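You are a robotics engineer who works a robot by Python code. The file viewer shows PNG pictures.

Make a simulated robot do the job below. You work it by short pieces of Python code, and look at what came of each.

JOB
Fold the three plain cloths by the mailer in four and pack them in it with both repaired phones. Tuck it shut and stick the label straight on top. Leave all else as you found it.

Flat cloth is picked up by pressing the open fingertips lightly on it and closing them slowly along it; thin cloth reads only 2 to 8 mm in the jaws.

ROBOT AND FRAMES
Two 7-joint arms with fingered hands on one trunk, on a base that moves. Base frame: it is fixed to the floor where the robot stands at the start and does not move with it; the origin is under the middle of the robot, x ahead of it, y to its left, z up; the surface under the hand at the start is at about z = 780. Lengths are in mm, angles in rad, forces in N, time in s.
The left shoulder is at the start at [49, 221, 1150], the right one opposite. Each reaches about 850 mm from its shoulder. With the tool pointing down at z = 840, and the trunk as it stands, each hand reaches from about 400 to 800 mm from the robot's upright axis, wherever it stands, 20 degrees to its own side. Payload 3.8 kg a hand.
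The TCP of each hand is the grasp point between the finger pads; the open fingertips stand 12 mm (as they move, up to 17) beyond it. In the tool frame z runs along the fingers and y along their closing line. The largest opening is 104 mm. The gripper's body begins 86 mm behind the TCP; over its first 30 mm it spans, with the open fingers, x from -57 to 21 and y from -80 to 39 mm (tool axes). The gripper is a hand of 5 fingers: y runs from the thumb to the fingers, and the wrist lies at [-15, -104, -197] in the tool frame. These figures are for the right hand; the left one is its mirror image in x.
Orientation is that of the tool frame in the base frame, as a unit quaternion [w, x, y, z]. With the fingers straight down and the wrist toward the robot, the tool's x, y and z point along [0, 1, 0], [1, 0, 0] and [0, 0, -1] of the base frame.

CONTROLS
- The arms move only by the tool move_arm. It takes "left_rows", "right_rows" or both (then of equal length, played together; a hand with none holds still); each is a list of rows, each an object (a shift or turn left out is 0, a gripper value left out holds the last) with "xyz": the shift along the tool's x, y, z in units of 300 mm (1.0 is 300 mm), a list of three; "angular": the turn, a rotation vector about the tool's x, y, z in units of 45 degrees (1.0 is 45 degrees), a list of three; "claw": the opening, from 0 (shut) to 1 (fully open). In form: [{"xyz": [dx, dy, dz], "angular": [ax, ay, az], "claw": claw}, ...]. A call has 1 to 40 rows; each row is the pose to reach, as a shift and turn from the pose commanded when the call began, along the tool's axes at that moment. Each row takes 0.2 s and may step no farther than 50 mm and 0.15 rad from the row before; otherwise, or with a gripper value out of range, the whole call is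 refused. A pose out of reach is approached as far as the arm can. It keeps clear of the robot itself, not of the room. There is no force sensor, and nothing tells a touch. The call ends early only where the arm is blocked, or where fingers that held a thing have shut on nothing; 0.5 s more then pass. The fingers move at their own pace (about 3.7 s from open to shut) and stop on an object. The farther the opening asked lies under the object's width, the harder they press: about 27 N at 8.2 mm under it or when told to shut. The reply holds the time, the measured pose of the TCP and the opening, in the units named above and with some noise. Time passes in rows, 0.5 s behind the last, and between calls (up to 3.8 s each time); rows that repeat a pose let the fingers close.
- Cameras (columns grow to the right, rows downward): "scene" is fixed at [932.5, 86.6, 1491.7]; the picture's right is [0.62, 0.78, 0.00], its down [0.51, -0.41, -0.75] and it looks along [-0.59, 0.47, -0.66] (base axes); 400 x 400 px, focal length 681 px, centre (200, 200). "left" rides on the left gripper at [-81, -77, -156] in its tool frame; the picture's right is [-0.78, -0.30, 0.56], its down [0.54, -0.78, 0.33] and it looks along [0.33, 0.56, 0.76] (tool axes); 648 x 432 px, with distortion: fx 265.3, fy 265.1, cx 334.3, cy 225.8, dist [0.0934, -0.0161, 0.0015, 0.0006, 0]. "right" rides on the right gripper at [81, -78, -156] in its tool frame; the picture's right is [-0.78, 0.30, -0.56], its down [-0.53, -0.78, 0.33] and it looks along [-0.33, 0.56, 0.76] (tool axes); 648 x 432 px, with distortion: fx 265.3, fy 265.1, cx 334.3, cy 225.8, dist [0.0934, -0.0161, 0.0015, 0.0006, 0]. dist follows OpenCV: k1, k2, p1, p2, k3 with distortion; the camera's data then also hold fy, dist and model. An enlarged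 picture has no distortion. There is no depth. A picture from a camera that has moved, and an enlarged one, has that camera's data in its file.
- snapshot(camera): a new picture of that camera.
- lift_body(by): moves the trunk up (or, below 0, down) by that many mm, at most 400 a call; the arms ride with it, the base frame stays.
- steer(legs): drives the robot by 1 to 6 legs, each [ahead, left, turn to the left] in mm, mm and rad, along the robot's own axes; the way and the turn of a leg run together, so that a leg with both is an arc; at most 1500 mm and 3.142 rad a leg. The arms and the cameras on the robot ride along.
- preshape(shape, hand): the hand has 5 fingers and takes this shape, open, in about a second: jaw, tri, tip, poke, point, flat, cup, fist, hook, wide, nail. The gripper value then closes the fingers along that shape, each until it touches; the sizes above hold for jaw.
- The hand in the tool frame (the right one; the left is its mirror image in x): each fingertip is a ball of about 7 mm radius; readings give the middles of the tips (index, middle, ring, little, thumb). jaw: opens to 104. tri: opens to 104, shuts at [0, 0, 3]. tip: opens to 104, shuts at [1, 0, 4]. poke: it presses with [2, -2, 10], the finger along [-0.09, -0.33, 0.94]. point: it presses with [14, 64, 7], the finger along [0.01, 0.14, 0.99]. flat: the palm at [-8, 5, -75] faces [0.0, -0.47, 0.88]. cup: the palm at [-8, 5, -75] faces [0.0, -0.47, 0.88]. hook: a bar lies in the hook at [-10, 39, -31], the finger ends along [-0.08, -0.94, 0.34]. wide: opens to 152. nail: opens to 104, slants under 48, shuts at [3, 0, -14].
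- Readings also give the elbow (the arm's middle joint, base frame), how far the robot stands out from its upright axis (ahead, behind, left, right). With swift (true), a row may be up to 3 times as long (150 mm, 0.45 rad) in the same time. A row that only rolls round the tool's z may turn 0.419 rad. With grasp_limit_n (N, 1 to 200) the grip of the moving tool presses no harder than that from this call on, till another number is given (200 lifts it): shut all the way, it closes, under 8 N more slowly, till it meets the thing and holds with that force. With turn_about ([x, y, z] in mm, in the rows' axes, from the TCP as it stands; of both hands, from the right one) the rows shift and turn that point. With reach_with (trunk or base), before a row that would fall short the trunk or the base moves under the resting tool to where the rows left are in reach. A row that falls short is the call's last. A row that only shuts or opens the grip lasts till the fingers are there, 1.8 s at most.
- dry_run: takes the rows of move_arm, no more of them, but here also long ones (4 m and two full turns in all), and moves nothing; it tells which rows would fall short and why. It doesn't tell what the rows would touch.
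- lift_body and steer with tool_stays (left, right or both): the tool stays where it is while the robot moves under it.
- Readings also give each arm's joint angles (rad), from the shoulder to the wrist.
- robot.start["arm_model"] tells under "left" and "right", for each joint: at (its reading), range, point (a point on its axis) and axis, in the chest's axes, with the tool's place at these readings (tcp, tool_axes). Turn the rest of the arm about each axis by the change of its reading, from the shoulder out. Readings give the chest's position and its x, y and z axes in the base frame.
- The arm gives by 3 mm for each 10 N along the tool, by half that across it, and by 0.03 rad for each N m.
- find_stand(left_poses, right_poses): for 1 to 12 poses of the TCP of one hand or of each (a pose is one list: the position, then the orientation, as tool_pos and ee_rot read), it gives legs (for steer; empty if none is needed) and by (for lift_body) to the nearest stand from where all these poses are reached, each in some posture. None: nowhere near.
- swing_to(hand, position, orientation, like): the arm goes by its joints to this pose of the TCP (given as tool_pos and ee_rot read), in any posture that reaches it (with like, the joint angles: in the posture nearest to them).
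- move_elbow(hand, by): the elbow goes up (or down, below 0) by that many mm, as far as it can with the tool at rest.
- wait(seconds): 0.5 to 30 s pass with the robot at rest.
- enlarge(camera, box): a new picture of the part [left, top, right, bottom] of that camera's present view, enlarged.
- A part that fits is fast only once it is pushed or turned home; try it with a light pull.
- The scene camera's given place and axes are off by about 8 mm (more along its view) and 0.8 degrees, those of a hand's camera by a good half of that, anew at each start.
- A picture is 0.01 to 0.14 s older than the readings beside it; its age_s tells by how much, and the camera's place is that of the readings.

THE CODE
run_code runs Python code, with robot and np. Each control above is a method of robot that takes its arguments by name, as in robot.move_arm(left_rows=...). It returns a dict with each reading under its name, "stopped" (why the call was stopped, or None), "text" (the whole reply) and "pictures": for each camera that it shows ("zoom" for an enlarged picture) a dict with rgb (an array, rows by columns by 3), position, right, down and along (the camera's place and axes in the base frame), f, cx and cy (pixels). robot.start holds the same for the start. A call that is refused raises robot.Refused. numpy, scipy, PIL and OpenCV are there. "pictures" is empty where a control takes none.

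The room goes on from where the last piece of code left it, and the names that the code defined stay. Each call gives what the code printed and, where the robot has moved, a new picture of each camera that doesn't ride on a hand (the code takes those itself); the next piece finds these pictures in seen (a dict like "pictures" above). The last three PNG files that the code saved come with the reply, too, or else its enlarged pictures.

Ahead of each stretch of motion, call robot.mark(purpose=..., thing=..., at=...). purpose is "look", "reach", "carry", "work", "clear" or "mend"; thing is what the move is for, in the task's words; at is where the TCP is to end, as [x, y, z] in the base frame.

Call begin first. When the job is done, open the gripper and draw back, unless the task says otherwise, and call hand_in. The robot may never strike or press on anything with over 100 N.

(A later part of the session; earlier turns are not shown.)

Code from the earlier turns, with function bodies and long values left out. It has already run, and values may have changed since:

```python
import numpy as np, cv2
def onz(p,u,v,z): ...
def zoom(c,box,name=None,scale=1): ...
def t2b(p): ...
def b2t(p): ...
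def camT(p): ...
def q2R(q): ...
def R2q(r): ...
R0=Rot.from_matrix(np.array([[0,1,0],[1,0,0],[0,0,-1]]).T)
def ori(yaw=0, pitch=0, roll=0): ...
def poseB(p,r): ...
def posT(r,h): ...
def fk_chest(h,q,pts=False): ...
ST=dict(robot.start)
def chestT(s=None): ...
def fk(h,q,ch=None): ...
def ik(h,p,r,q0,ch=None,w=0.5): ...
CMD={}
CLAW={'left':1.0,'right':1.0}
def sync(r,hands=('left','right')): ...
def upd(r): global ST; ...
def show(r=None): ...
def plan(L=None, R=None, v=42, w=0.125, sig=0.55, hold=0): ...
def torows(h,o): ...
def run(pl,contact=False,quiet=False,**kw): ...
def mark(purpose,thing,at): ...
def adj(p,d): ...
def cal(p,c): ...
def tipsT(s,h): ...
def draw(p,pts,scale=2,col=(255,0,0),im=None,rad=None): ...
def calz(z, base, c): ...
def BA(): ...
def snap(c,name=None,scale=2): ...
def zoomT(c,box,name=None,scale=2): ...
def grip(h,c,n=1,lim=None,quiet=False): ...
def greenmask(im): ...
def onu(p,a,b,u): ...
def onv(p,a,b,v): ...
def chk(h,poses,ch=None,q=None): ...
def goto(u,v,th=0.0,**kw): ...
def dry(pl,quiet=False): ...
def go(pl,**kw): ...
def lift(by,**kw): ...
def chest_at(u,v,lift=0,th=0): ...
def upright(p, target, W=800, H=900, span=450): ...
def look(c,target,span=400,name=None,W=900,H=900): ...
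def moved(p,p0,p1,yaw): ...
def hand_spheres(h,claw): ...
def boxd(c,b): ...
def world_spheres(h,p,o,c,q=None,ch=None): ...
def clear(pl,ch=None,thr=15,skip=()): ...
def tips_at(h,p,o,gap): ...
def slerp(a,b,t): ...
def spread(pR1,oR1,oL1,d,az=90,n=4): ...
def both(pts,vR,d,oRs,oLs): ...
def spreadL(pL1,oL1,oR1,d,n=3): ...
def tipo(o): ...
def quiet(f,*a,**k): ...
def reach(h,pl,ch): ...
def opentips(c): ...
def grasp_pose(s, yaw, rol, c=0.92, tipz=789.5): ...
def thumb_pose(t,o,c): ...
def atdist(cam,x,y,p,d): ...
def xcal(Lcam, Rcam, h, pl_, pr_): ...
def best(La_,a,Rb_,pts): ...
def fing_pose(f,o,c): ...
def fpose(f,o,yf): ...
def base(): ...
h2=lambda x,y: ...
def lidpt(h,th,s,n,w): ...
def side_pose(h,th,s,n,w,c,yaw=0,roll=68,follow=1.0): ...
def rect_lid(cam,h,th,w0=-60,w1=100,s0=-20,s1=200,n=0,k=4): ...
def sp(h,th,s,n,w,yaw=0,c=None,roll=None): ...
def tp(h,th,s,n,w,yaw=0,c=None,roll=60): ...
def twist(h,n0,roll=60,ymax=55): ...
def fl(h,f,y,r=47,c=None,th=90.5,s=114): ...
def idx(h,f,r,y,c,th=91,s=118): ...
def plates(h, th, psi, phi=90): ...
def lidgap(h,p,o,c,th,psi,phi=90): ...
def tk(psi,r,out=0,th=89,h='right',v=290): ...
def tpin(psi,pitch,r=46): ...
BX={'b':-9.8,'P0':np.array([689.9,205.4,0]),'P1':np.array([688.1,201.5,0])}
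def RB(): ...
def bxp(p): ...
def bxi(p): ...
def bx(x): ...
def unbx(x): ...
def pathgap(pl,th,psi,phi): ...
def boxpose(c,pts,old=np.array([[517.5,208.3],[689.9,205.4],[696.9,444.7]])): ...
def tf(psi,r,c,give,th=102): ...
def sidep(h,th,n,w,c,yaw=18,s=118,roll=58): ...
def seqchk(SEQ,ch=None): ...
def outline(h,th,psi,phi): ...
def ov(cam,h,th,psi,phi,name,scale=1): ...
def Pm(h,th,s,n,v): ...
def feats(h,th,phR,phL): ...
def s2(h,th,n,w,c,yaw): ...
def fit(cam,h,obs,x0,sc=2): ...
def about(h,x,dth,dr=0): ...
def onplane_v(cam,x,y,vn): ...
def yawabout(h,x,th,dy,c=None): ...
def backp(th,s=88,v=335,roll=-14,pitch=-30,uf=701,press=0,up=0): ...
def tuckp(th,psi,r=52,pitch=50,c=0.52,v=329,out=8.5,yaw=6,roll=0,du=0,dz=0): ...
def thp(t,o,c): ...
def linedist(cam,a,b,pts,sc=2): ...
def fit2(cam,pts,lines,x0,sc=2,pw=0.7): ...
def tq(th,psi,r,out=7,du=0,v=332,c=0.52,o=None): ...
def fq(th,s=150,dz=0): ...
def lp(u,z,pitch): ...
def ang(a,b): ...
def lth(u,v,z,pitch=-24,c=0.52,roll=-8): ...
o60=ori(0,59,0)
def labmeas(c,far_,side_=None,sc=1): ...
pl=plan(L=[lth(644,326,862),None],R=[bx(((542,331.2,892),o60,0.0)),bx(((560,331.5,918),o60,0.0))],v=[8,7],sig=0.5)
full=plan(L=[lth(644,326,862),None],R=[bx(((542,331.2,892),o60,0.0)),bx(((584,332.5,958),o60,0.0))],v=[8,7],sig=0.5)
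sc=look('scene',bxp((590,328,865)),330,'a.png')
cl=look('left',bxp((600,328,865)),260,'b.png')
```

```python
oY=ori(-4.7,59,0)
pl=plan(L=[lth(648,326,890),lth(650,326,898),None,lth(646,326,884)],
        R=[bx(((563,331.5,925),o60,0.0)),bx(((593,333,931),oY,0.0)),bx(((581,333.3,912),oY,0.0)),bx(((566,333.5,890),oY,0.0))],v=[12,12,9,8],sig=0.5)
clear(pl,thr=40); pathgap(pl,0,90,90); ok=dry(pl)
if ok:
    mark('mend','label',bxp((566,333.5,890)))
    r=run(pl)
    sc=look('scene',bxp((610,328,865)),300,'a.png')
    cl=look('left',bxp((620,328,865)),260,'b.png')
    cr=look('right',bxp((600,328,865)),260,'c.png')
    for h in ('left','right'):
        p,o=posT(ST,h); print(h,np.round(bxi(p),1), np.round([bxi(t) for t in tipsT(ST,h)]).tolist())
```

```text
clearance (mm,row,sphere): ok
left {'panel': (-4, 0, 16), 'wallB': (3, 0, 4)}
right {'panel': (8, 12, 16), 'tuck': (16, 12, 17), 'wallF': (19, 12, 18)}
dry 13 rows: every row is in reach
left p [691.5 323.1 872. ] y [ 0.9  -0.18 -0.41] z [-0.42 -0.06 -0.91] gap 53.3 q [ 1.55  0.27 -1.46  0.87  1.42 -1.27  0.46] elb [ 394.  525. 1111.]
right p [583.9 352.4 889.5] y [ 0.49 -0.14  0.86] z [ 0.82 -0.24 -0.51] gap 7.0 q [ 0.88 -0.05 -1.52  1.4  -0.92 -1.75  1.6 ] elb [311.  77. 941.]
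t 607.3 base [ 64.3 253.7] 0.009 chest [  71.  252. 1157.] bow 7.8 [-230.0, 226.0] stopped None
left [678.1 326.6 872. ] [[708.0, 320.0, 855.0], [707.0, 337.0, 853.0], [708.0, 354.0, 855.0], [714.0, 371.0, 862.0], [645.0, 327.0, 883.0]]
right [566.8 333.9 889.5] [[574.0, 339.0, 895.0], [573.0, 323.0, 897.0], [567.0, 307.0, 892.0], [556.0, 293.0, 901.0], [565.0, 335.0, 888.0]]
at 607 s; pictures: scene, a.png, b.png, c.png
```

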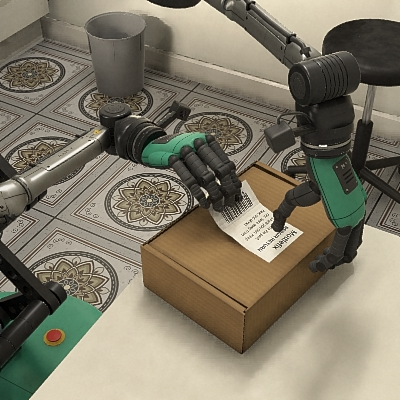

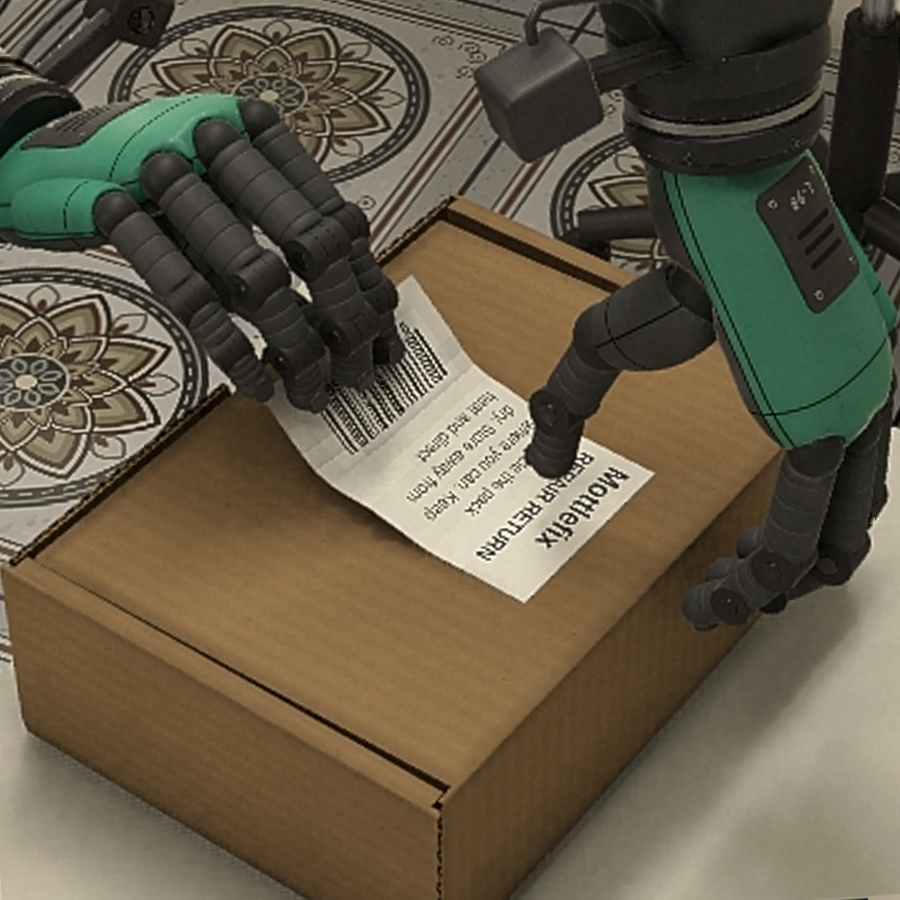

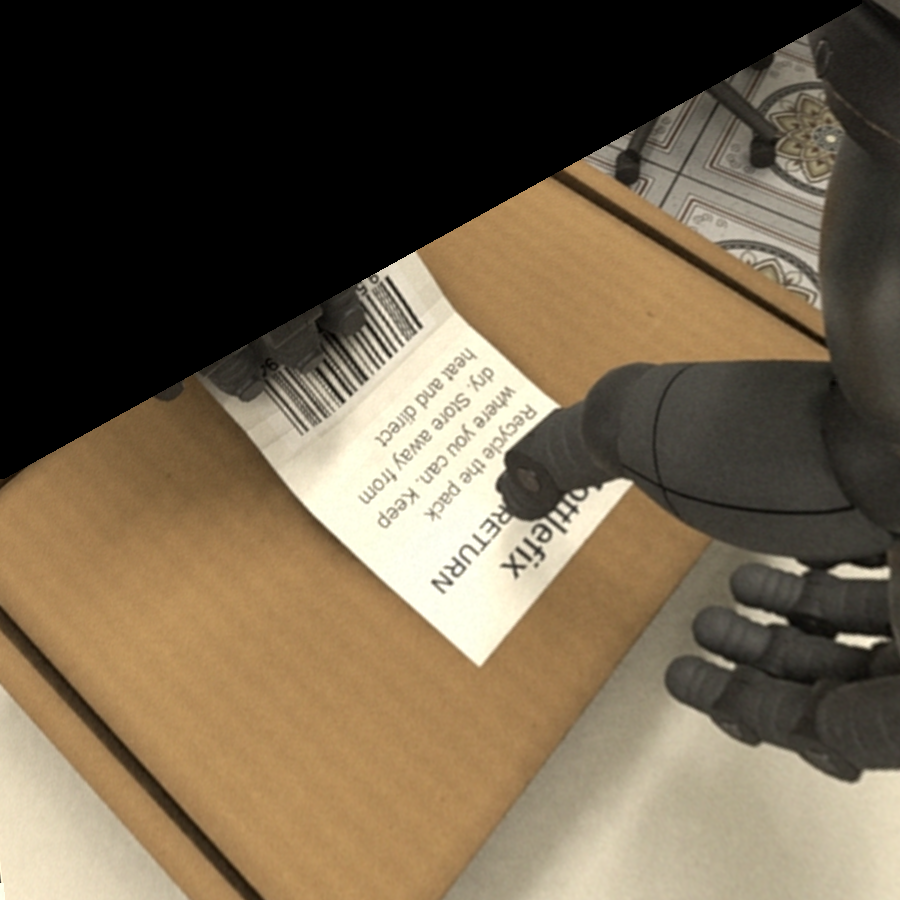

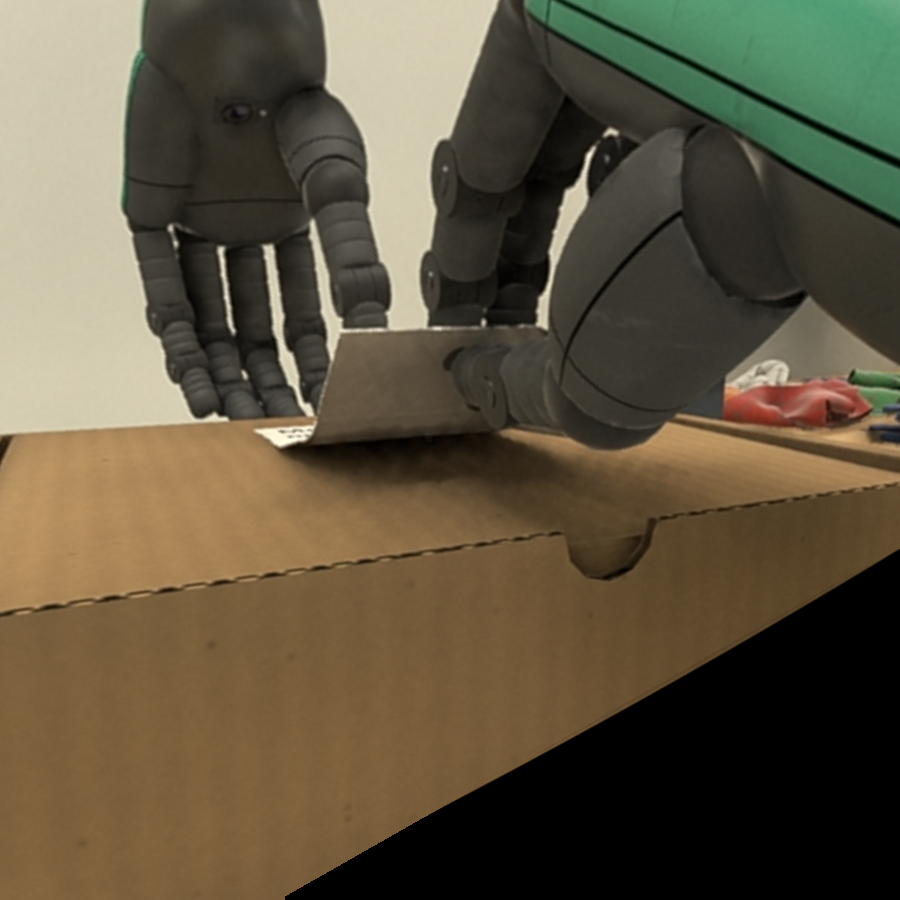

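```python
labmeas(cl,[(481,667),(635,483)],[(385,583),(481,667)])
labmeas(cl,[(445,895),(712,542)])
labmeas(sc,[(526,602),(656,471)],[(440,556),(526,602)])
labmeas(sc,[(447,803),(779,450)])
print('side edges',np.round([bxi(onz(cl,x,y,858)) for x,y in [(5,600),(260,895),(552,177),(822,350)]],1))
print('side edges sc',np.round([bxi(onz(sc,x,y,858)) for x,y in [(40,568),(440,790),(447,220),(610,295)]],1))
```

```text
far 88.4 [[664.6, 287.4, 858.0], [666.6, 357.0, 858.0]] side -0.8
far 88.7 [[690.9, 241.1, 858.0], [693.5, 356.1, 858.0]] side 
far 88.4 [[666.1, 289.5, 858.0], [668.2, 365.0, 858.0]] side -2.3
far 88.7 [[692.6, 207.2, 858.0], [696.8, 397.4, 858.0]] side 
side edges [[552.7 217.3 858. ]
 [657.  212.9 858. ]
 [578.6 434.3 858. ]
 [686.8 432.4 858. ]]
side edges sc [[529.1 213.  858. ]
 [688.1 210.2 858. ]
 [533.2 436.8 858. ]
 [606.2 434.3 858. ]]
at 607 s; pictures: none, as the robot has not moved
```

```python
pl=plan(L=[lth(652,326,870),lth(653,326,861.5)],v=[10,5],sig=0.4,hold=1)
if dry(pl):
    mark('work','label',lth(653,326,861.5)[0])
    r=run(pl,contact=True)
    print(np.round(posT(ST,'left')[0]-CMD['left'][0],1), np.round([bxi(t) for t in tipsT(ST,'left')],1).tolist())
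    sc=look('scene',bxp((630,328,865)),200,'a.png')
    cl=look('left',bxp((640,328,860)),160,'b.png')
```

```text
dry 6 rows: every row is in reach
left off by [ 0.7 -0.2  2.6] 0.006
left p [699.4 321.1 852.3] y [ 0.89 -0.18 -0.41] z [-0.42 -0.06 -0.9 ] gap 54.4 q [ 1.52  0.21 -1.45  0.75  1.42 -1.24  0.4 ] elb [ 397.  507. 1102.]
right p [583.5 352.5 889.6] y [ 0.5  -0.14  0.86] z [ 0.82 -0.24 -0.52] gap 5.5 q [ 0.88 -0.05 -1.52  1.4  -0.92 -1.75  1.6 ] elb [311.  77. 941.]
t 609.0 base [ 64.3 253.8] 0.009 chest [  71.  252. 1157.] bow 7.8 [-230.0, 226.0] stopped None
[ 0.7 -0.2  2.6] [[716.6, 320.1, 835.4], [714.9, 336.8, 833.0], [715.7, 353.4, 835.1], [722.4, 371.1, 842.3], [651.0, 325.0, 864.5]]
at 609 s; pictures: scene, a.png, b.png
```

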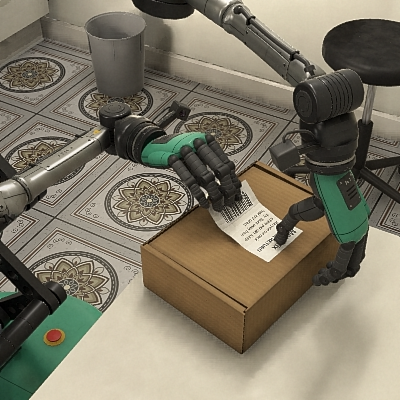

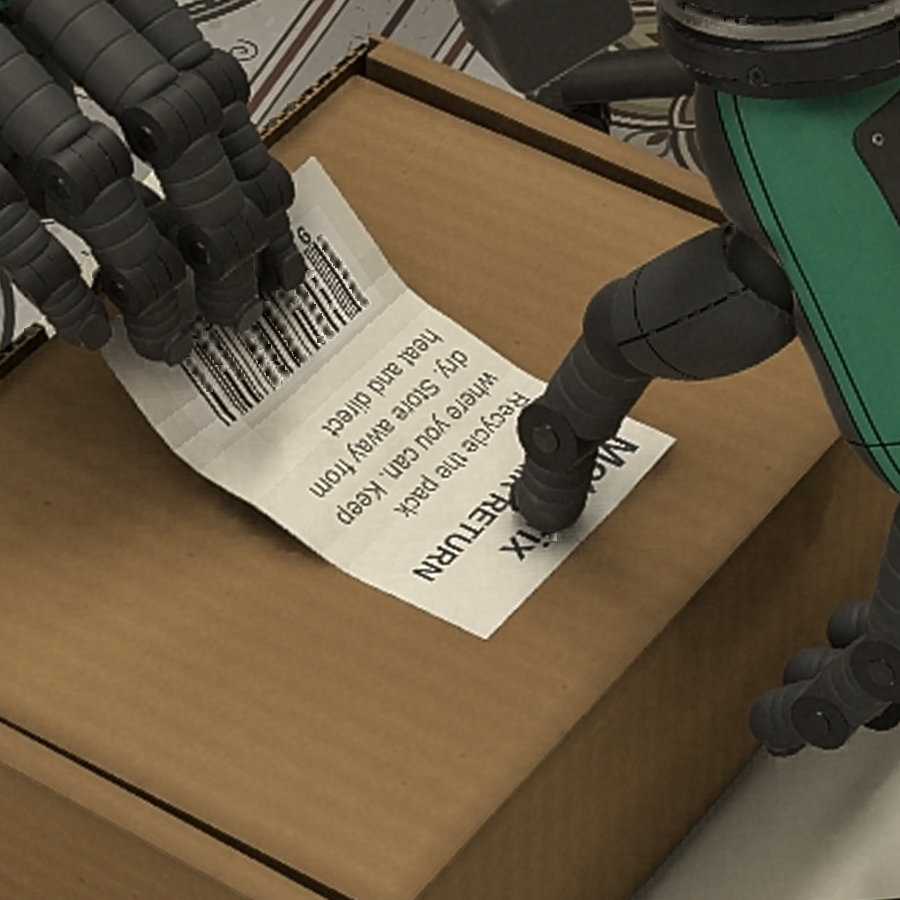

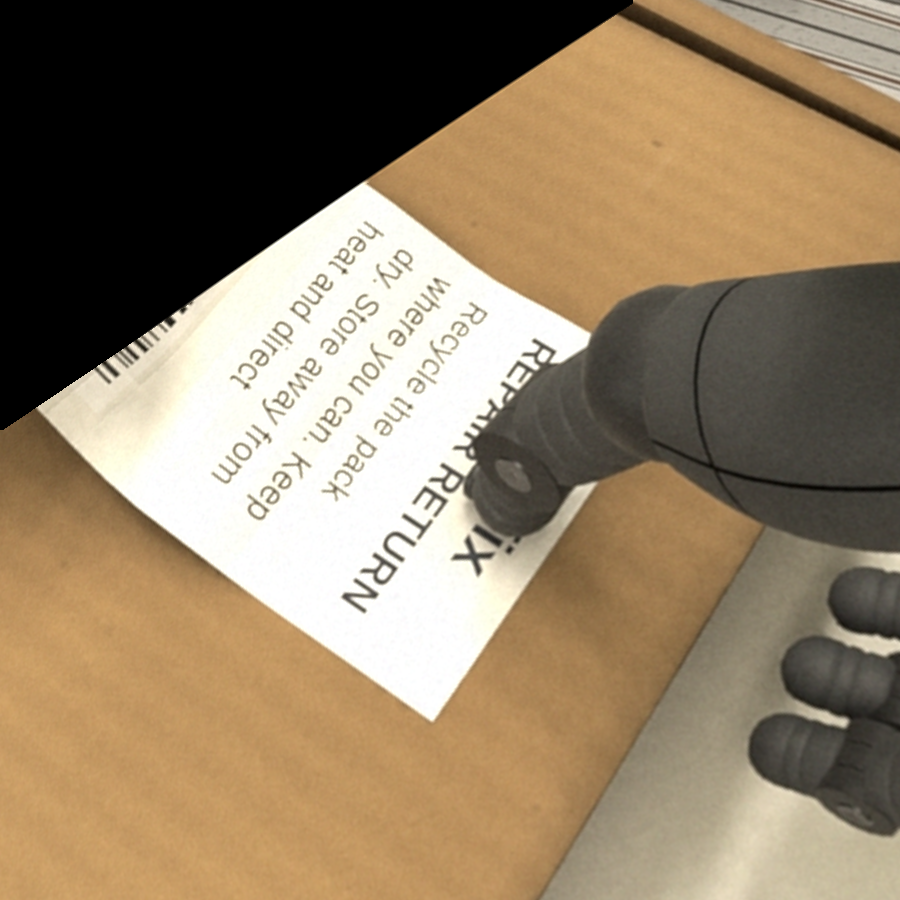

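```python
pl=plan(R=[bx(((569,333.5,897),oY,0.22,4)),bx(((552,333.5,900),oY,0.3)),bx(((520,333.5,902),oY,0.35))],v=[8,9,14],sig=0.45)
pathgap(pl,0,90,90)
if dry(pl):
    mark('clear','label',bxp((520,333.5,902)))
    r=run(pl)
    sc=look('scene',bxp((600,328,865)),280,'a.png')
    cl=look('left',bxp((620,328,860)),220,'b.png')
    cr=look('right',bxp((590,328,865)),260,'c.png')
```

```text
right {'panel': (5, 4, 16), 'tuck': (5, 7, 16), 'wallF': (9, 8, 16)}
dry 10 rows: every row is in reach
left p [698.4 320.7 853. ] y [ 0.89 -0.18 -0.41] z [-0.43 -0.06 -0.9 ] gap 53.6 q [ 1.52  0.21 -1.45  0.75  1.42 -1.24  0.4 ] elb [ 397.  507. 1102.]
right p [537.4 361.2 902.2] y [ 0.49 -0.14  0.86] z [ 0.82 -0.24 -0.51] gap 35.9 q [ 0.84 -0.07 -1.56  1.51 -0.98 -1.85  1.52] elb [300.  82. 932.]
t 611.8 base [ 64.3 253.7] 0.009 chest [  70.  252. 1157.] bow 7.7 [-230.0, 226.0] stopped None
at 612 s; pictures: scene, a.png, b.png, c.png
```

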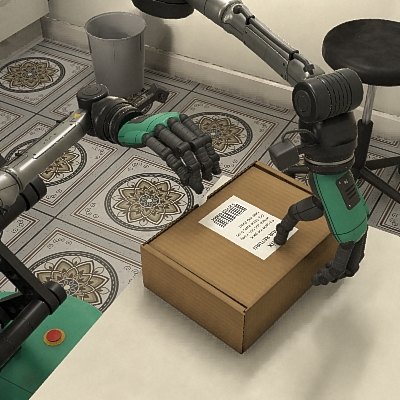

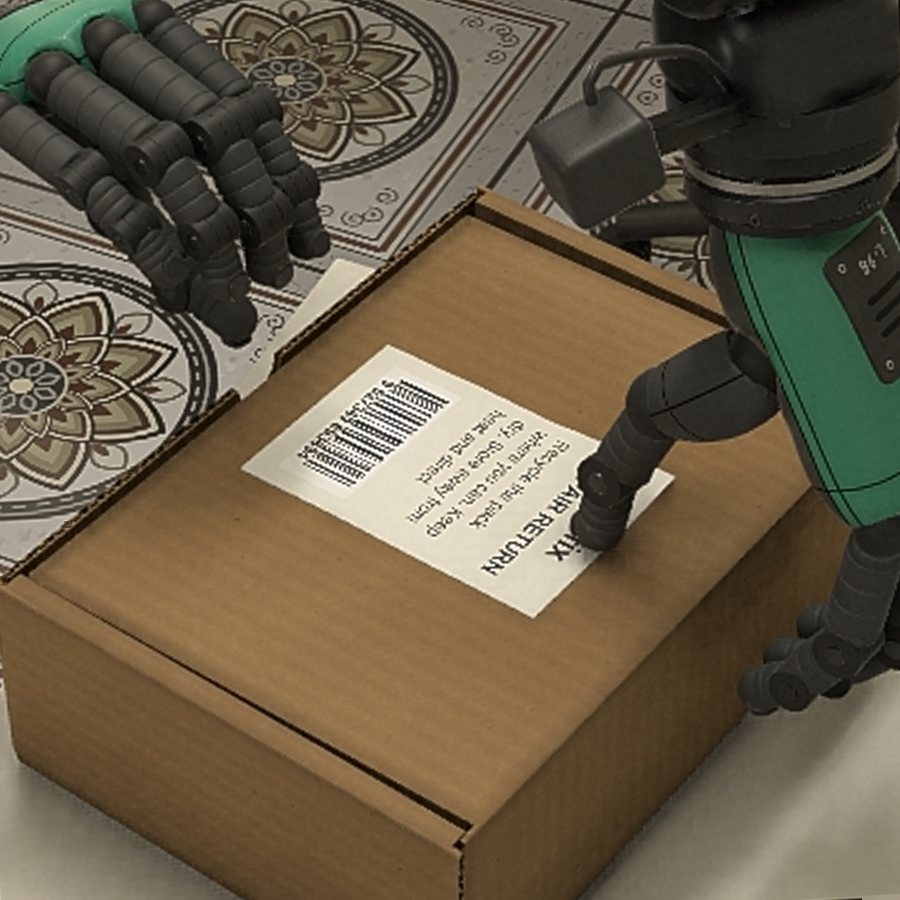

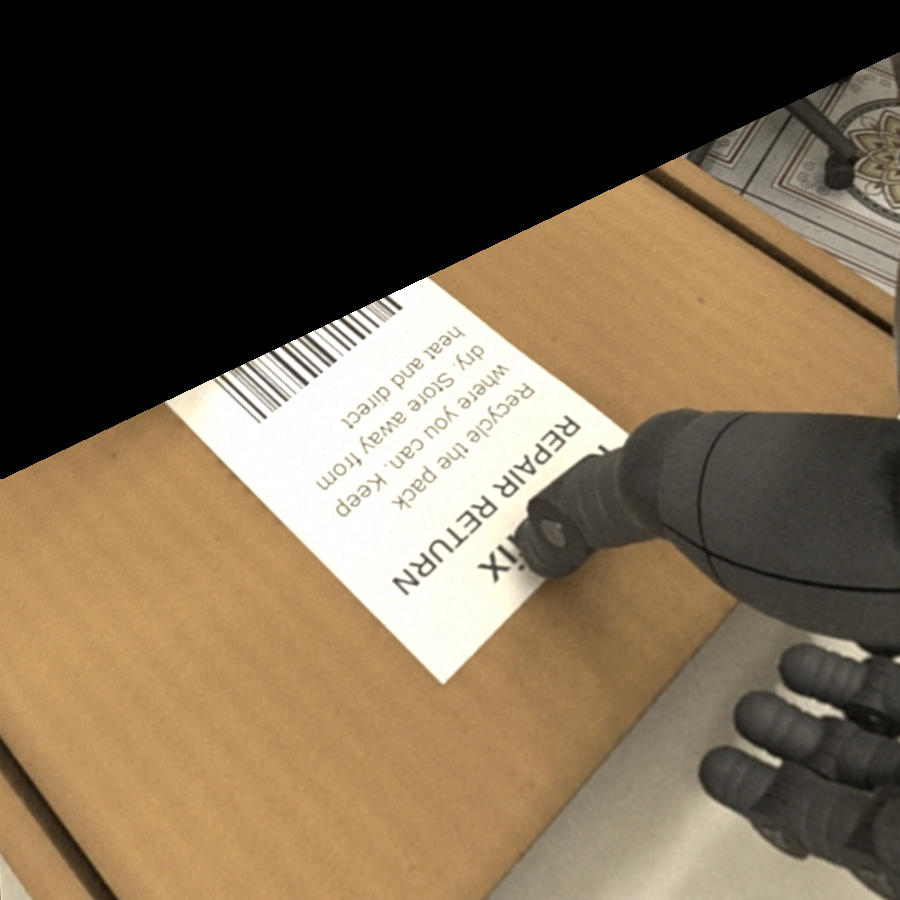

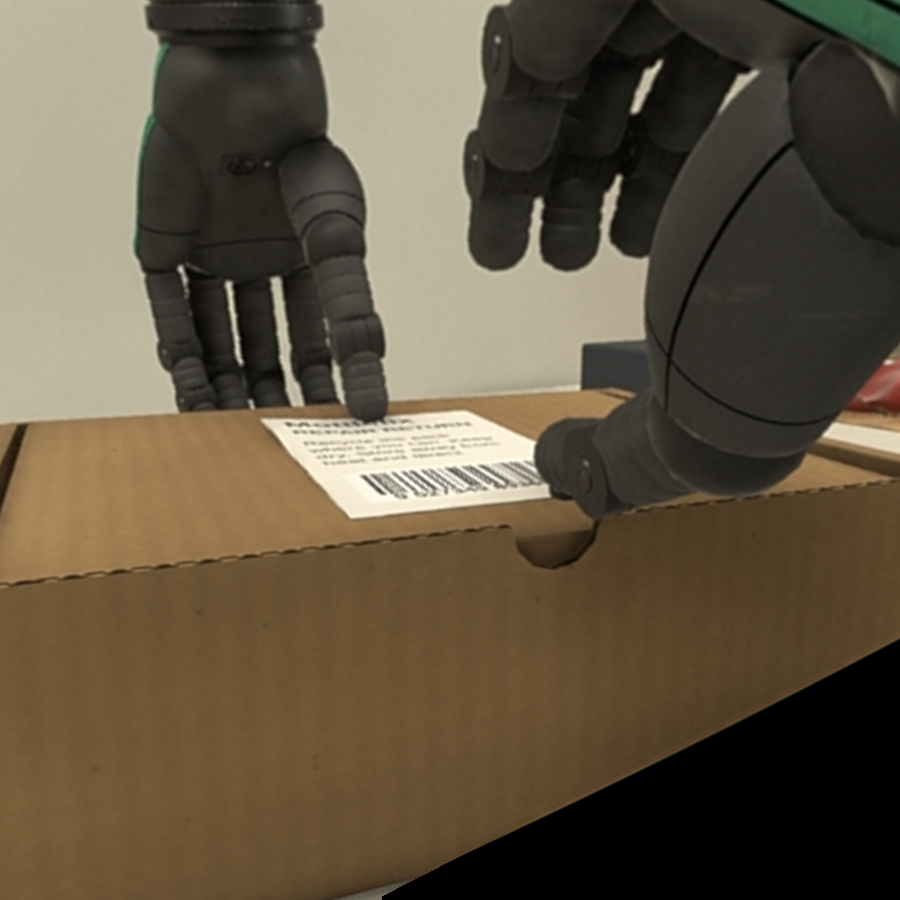

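```python
labmeas(sc,[(534,618),(677,480)],[(241,468),(534,618)])
print('near-left',np.round(bxi(onz(sc,388,345,858)),1))
labmeas(sc,[(468,848),(812,488)],[(30,577),(460,828)])
mark('reach','label',bxp((545,330,815)))
r=robot.preshape(shape='flat',hand='right'); upd(r); CLAW['right']=1.0
print(r['right_fingertips'], r['right_finger_gap'], r['stopped'])
print(r['text'][:1500])
cr=snap('right','c.png')
sc=look('scene',bxp((560,328,900)),400,'a.png')
```

```text
far 88.0 [[658.5, 288.6, 858.0], [661.1, 363.9, 858.0]] side -0.5
near-left [549.6 363.9 858. ]
far 88.7 [[693.3, 205.4, 858.0], [697.2, 385.1, 858.0]] side -1.8
[[11.0, 92.6, -21.4], [-11.3, 100.4, -13.2], [-32.1, 94.1, -20.1], [-54.9, 72.2, -32.9], [43.7, 54.3, -44.6]] 95.8 None
time_s: 612.7
left_tool_pos: [519.4, 566.2, 852.8]
left_ee_rot: [-0.08, 0.605, 0.765, -0.206]
left_finger_gap: 53.3
left_shape: jaw
left_fingertips: [[-5.8, 34.6, 3.8], [11.1, 34.1, 4.3], [27.2, 34.0, -0.2], [43.4, 37.3, -11.9], [0.1, -36.1, 2.4]]
left_joint angles: [1.522, 0.206, -1.454, 0.756, 1.421, -1.244, 0.407]
left_elbow: [169.1, 620.9, 1101.9]
right_tool_pos: [355.4, 541.5, 902.4]
right_ee_rot: [0.329, 0.579, 0.649, 0.367]
right_finger_gap: 95.8
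right_shape: flat
right_fingertips: [[11.0, 92.6, -21.4], [-11.3, 100.4, -13.2], [-32.1, 94.1, -20.1], [-54.9, 72.2, -32.9], [43.7, 54.3, -44.6]]
right_joint angles: [0.843, -0.068, -1.555, 1.506, -0.979, -1.852, 1.524]
right_elbow: [245.0, 192.0, 933.1]
trunk travel left (down, up): [-230.0, 226.0]
robot x, y, heading: [-39.1, 258.8, 0.407]
stands out: [720.0, 380.0, 340.0, 300.0]
chest position: [-32.8, 259.7, 1157.4]
chest axes: [[0.9102, 0.3917, -0.1344], [-0.3953, 0.9186, 0.0], [0.1235, 0.0531, 0.9909]]
at 613 s; pictures: scene, c.png, a.png
```

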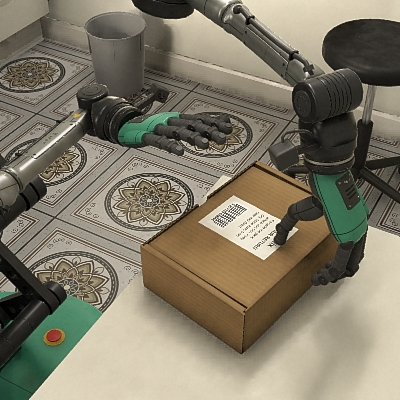

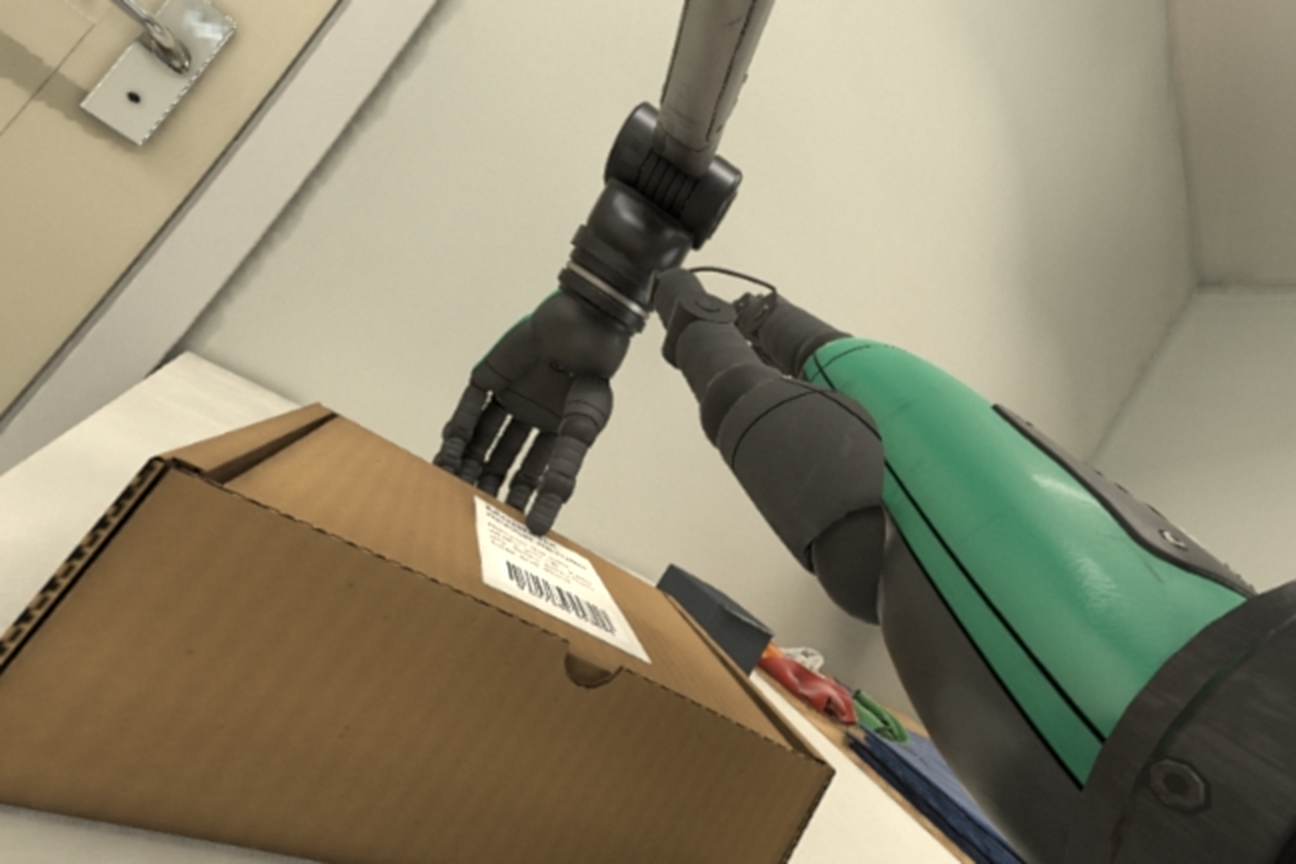

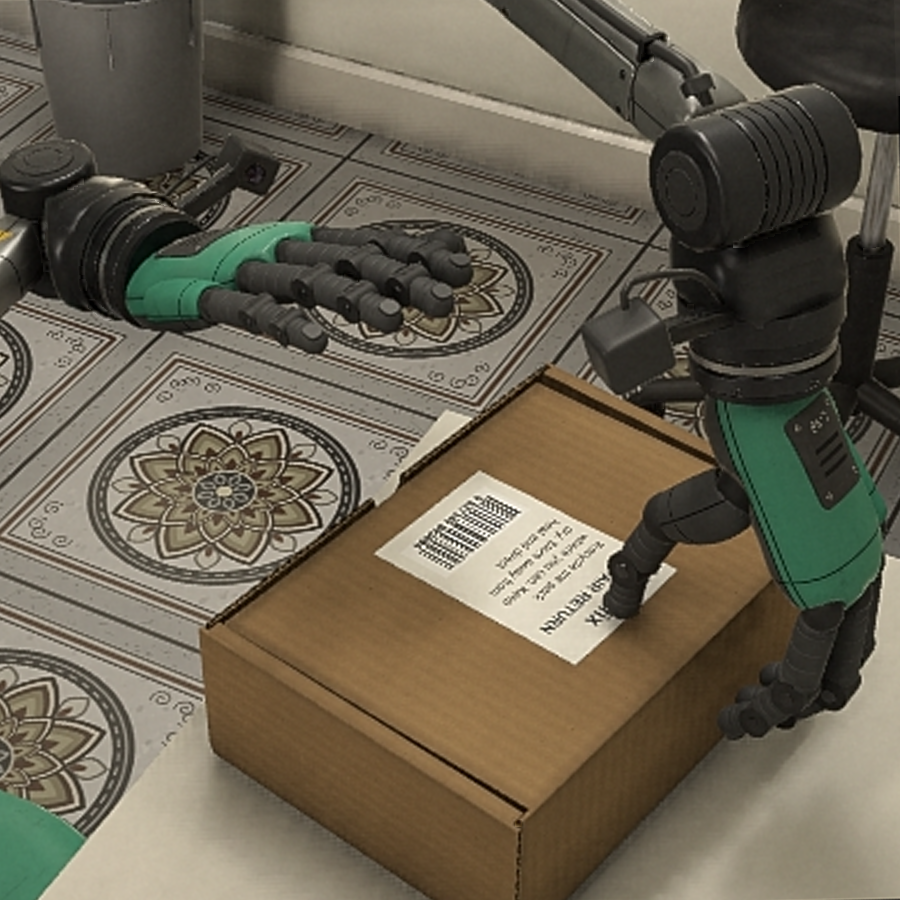

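```python
FT=np.array([[11.0,92.6,-21.4],[-11.3,100.4,-13.2],[-32.1,94.1,-20.1],[-54.9,72.2,-32.9],[43.7,54.3,-44.6]])
def fl(u,v,z,pitch=27,yaw=-1,n=0):
    o=ori(yaw,pitch,0); return bx((np.array([u,v,z],float)-o.apply(FT[1]),o,1.0,n))
print(np.round(bxi(onz(sc,375,553,858)),1))
pl=plan(R=[fl(600,326,925,38),fl(626,326,880),fl(627,326,870),fl(627,326,860)],v=[40,25,8,5],sig=0.45,hold=1)
for p,o,c in pl['right']:
    T=np.array([bxi(t) for t in p+o.apply(FT)]); palm=bxi(p+o.apply([-8,5,-75])); heel=bxi(p+o.apply([5,-52,-110]))
    print(np.round(T[1]),np.round(T[:,2].min()),np.round(palm),np.round(heel))
print(dry(pl))
```

```text
[547. 290. 858.]
[564. 320. 988.] 966.0 [461. 331. 942.] [401. 348. 913.]
[576. 321. 968.] 953.0 [468. 331. 934.] [406. 347. 912.]
[589. 324. 947.] 937.0 [477. 331. 925.] [413. 346. 910.]
[601. 326. 924.] 921.0 [488. 331. 914.] [422. 346. 907.]
[616. 326. 899.] 899.0 [502. 331. 902.] [435. 345. 902.]
[625. 326. 879.] 879.0 [512. 331. 890.] [446. 345. 895.]
[627. 326. 871.] 871.0 [514. 331. 883.] [447. 345. 888.]
[627. 326. 866.] 866.0 [514. 331. 878.] [448. 345. 883.]
[627. 326. 862.] 862.0 [514. 331. 873.] [448. 345. 879.]
[627. 326. 860.] 860.0 [514. 331. 872.] [448. 345. 877.]
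[627. 326. 860.] 860.0 [514. 331. 872.] [448. 345. 877.]
dry 11 rows: every row is in reach
True
at 613 s; pictures: scene
```

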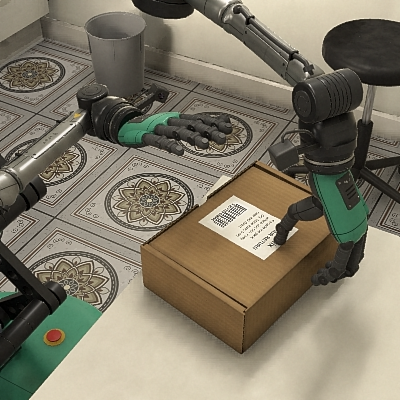

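```python
pl=plan(R=[fl(600,326,925,36),fl(626,326,880,24),fl(627,326,870,24),fl(627,326,860,24)],v=[40,25,8,5],sig=0.45,hold=1)
if dry(pl):
    mark('work','label',fl(627,326,860,24)[0])
    r=run(pl,contact=True)
    print(np.round(posT(ST,'right')[0]-CMD['right'][0],1), np.round([bxi(t) for t in tipsT(ST,'right')],1).tolist())
    print(np.round(np.array(ST['right_fingertips'])-FT,1).tolist())
    print('left',np.round(posT(ST,'left')[0]-CMD['left'][0],1))
    sc=look('scene',bxp((600,328,865)),280,'a.png')
    cl=look('left',bxp((620,328,860)),220,'b.png')
    cr=look('right',bxp((590,328,865)),260,'c.png')
```

```text
dry 11 rows: every row is in reach
left p [698.2 320.8 853.2] y [ 0.89 -0.18 -0.41] z [-0.43 -0.06 -0.9 ] gap 52.9 q [ 1.52  0.21 -1.45  0.75  1.42 -1.25  0.4 ] elb [ 397.  507. 1102.]
right p [559.7 362.7 807.6] y [ 0.89 -0.2   0.41] z [ 0.4  -0.09 -0.91] gap 0.0 q [ 0.78 -0.03 -1.3   1.51 -0.45 -1.62  1.45] elb [294.  69. 925.]
t 615.2 base [ 64.3 253.7] 0.009 chest [  70.  252. 1158.] bow 7.7 [-230.0, 226.0] stopped None
[0.3 0.3 0.5] [[618.7, 349.2, 868.9], [629.6, 327.8, 868.9], [618.6, 304.7, 868.6], [593.9, 283.2, 870.4], [573.2, 378.1, 873.2]]
[[0.4, 3.2, -2.7], [1.5, 5.7, -6.4], [-1.0, 2.1, -3.6], [0.0, 2.6, -2.5], [-4.0, 1.3, -2.2]]
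left [-0.6 -0.6  3.5]
at 615 s; pictures: scene, a.png, b.png, c.png
```

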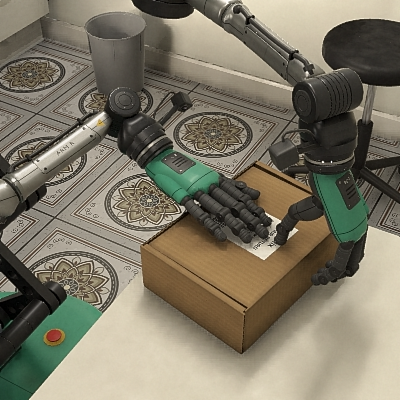

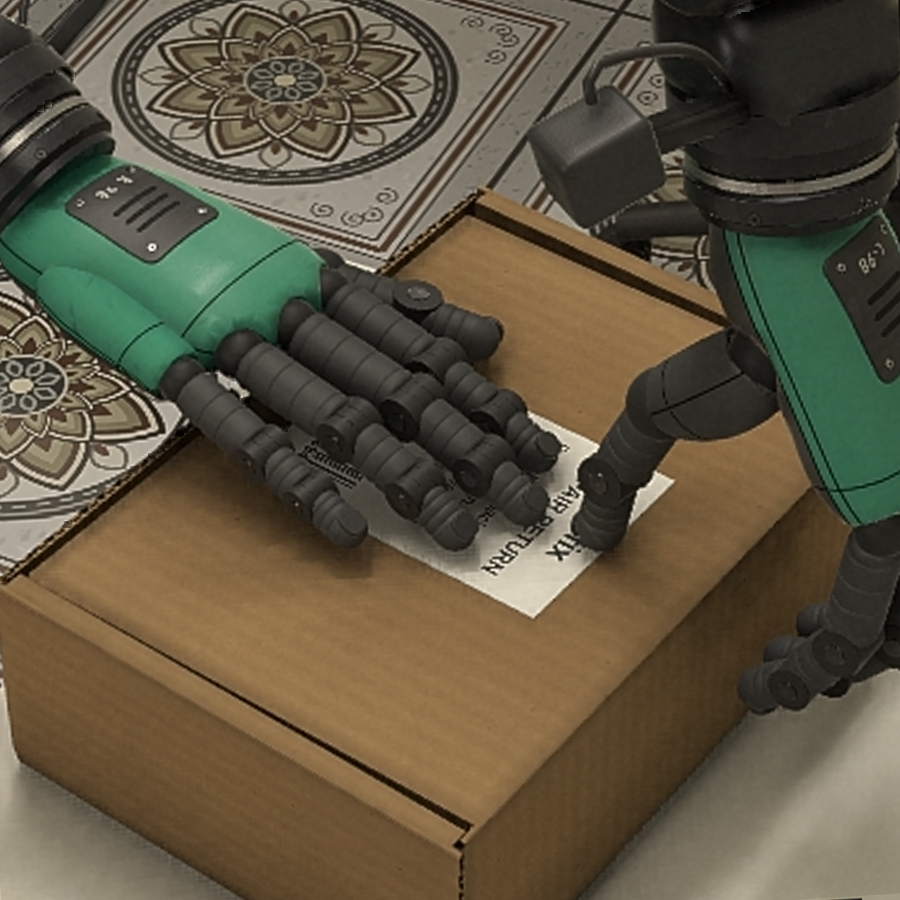

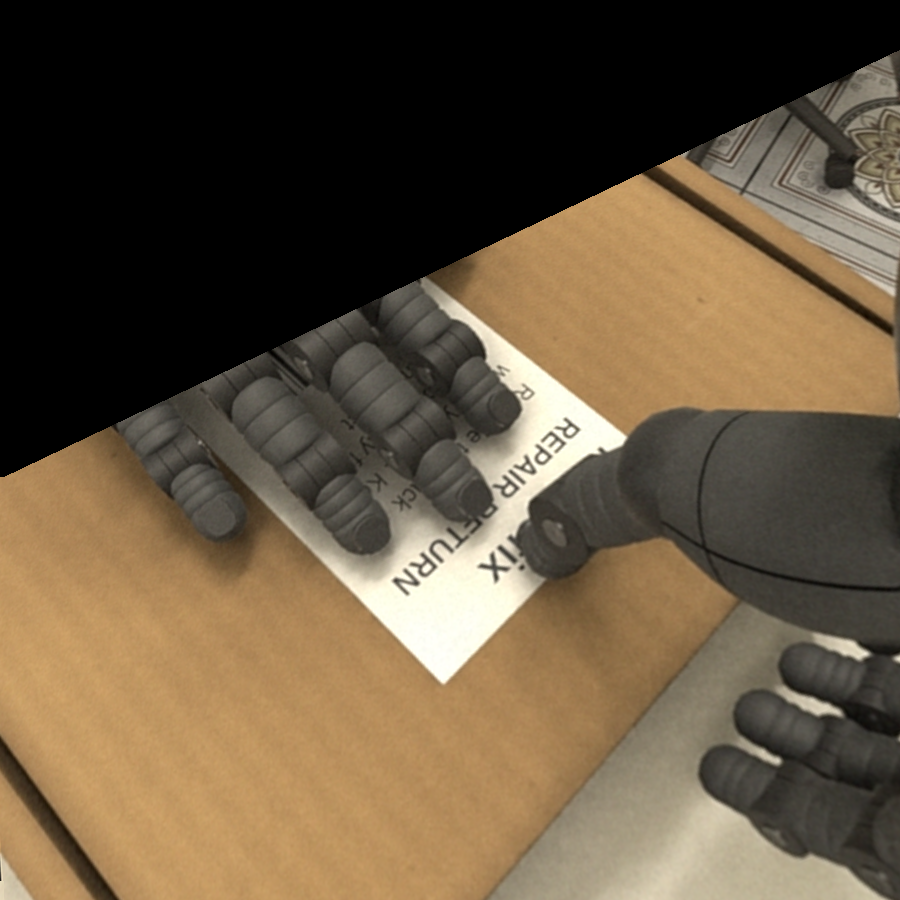

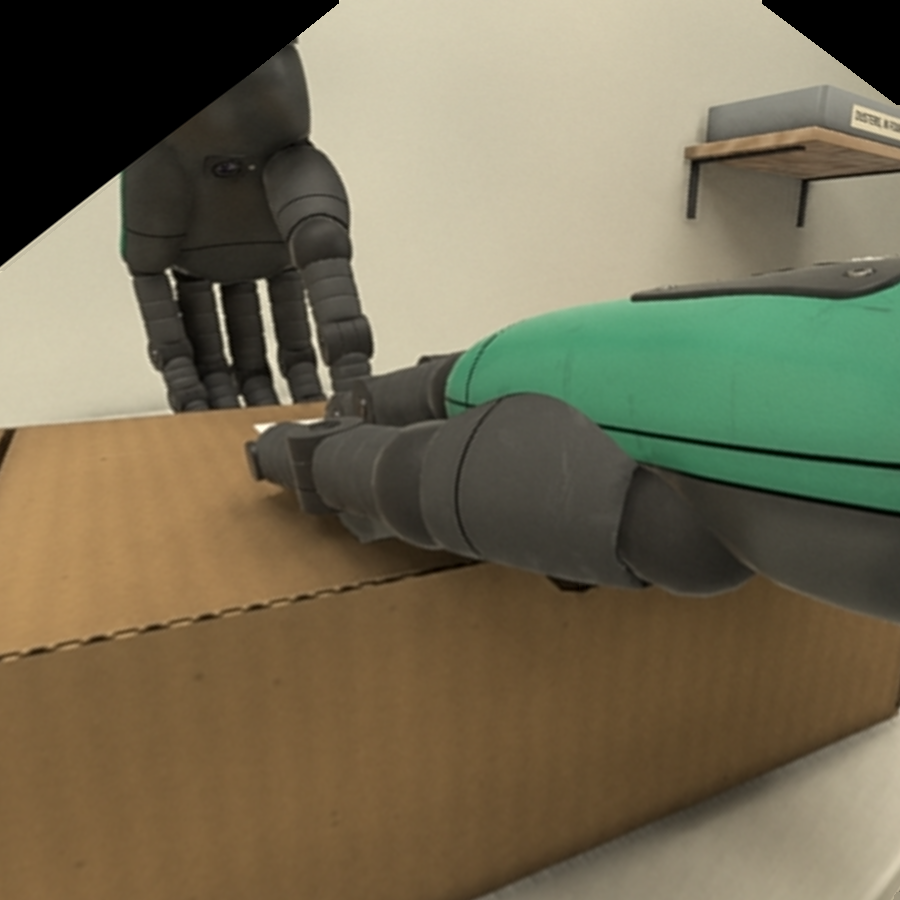

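```python
pl=plan(R=[fl(626,326,852,12)],v=6,w=0.07,sig=0.45,hold=1)
if dry(pl):
    mark('work','label',fl(626,326,852,12)[0])
    r=run(pl,contact=True)
    p,o=posT(ST,'right')
    print(np.round(p-CMD['right'][0],1), np.round((o*CMD['right'][1].inv()).as_rotvec(),4), np.round([bxi(t) for t in tipsT(ST,'right')],1).tolist())
    print(np.round(np.array(ST['right_fingertips'])-FT,1).tolist())
    print('left',np.round(posT(ST,'left')[0]-CMD['left'][0],1))
    sc=look('scene',bxp((600,328,865)),280,'a.png')
    cl=look('left',bxp((620,328,860)),220,'b.png')
    cr=look('right',bxp((590,328,865)),260,'c.png')
```

```text
dry 6 rows: every row is in reach
right off by [0.2 0.5 3.5] 0.018
left p [698.1 320.7 853.5] y [ 0.89 -0.18 -0.41] z [-0.43 -0.06 -0.9 ] gap 52.9 q [ 1.52  0.21 -1.45  0.75  1.42 -1.24  0.4 ] elb [ 397.  507. 1102.]
right p [549.8 365.1 821.7] y [ 0.95 -0.21  0.23] z [ 0.22 -0.05 -0.97] gap 0.0 q [ 0.86 -0.03 -1.24  1.55 -0.2  -1.7   1.39] elb [312.  71. 940.]
t 616.9 base [ 64.3 253.7] 0.009 chest [  70.  252. 1157.] bow 7.7 [-230.0, 226.0] stopped None
[0.2 0.5 3.5] [-0.   -0.02  0.  ] [[619.1, 350.3, 869.5], [630.8, 327.0, 867.5], [621.1, 305.3, 868.8], [594.8, 283.5, 873.1], [575.1, 378.5, 879.8]]
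[[1.2, 4.0, -5.3], [0.4, 7.5, -8.8], [-0.6, 5.0, -5.3], [0.0, 2.6, -2.5], [-4.0, 1.3, -2.2]]
left [-0.7 -0.6  3.8]
at 617 s; pictures: scene, a.png, b.png, c.png
```

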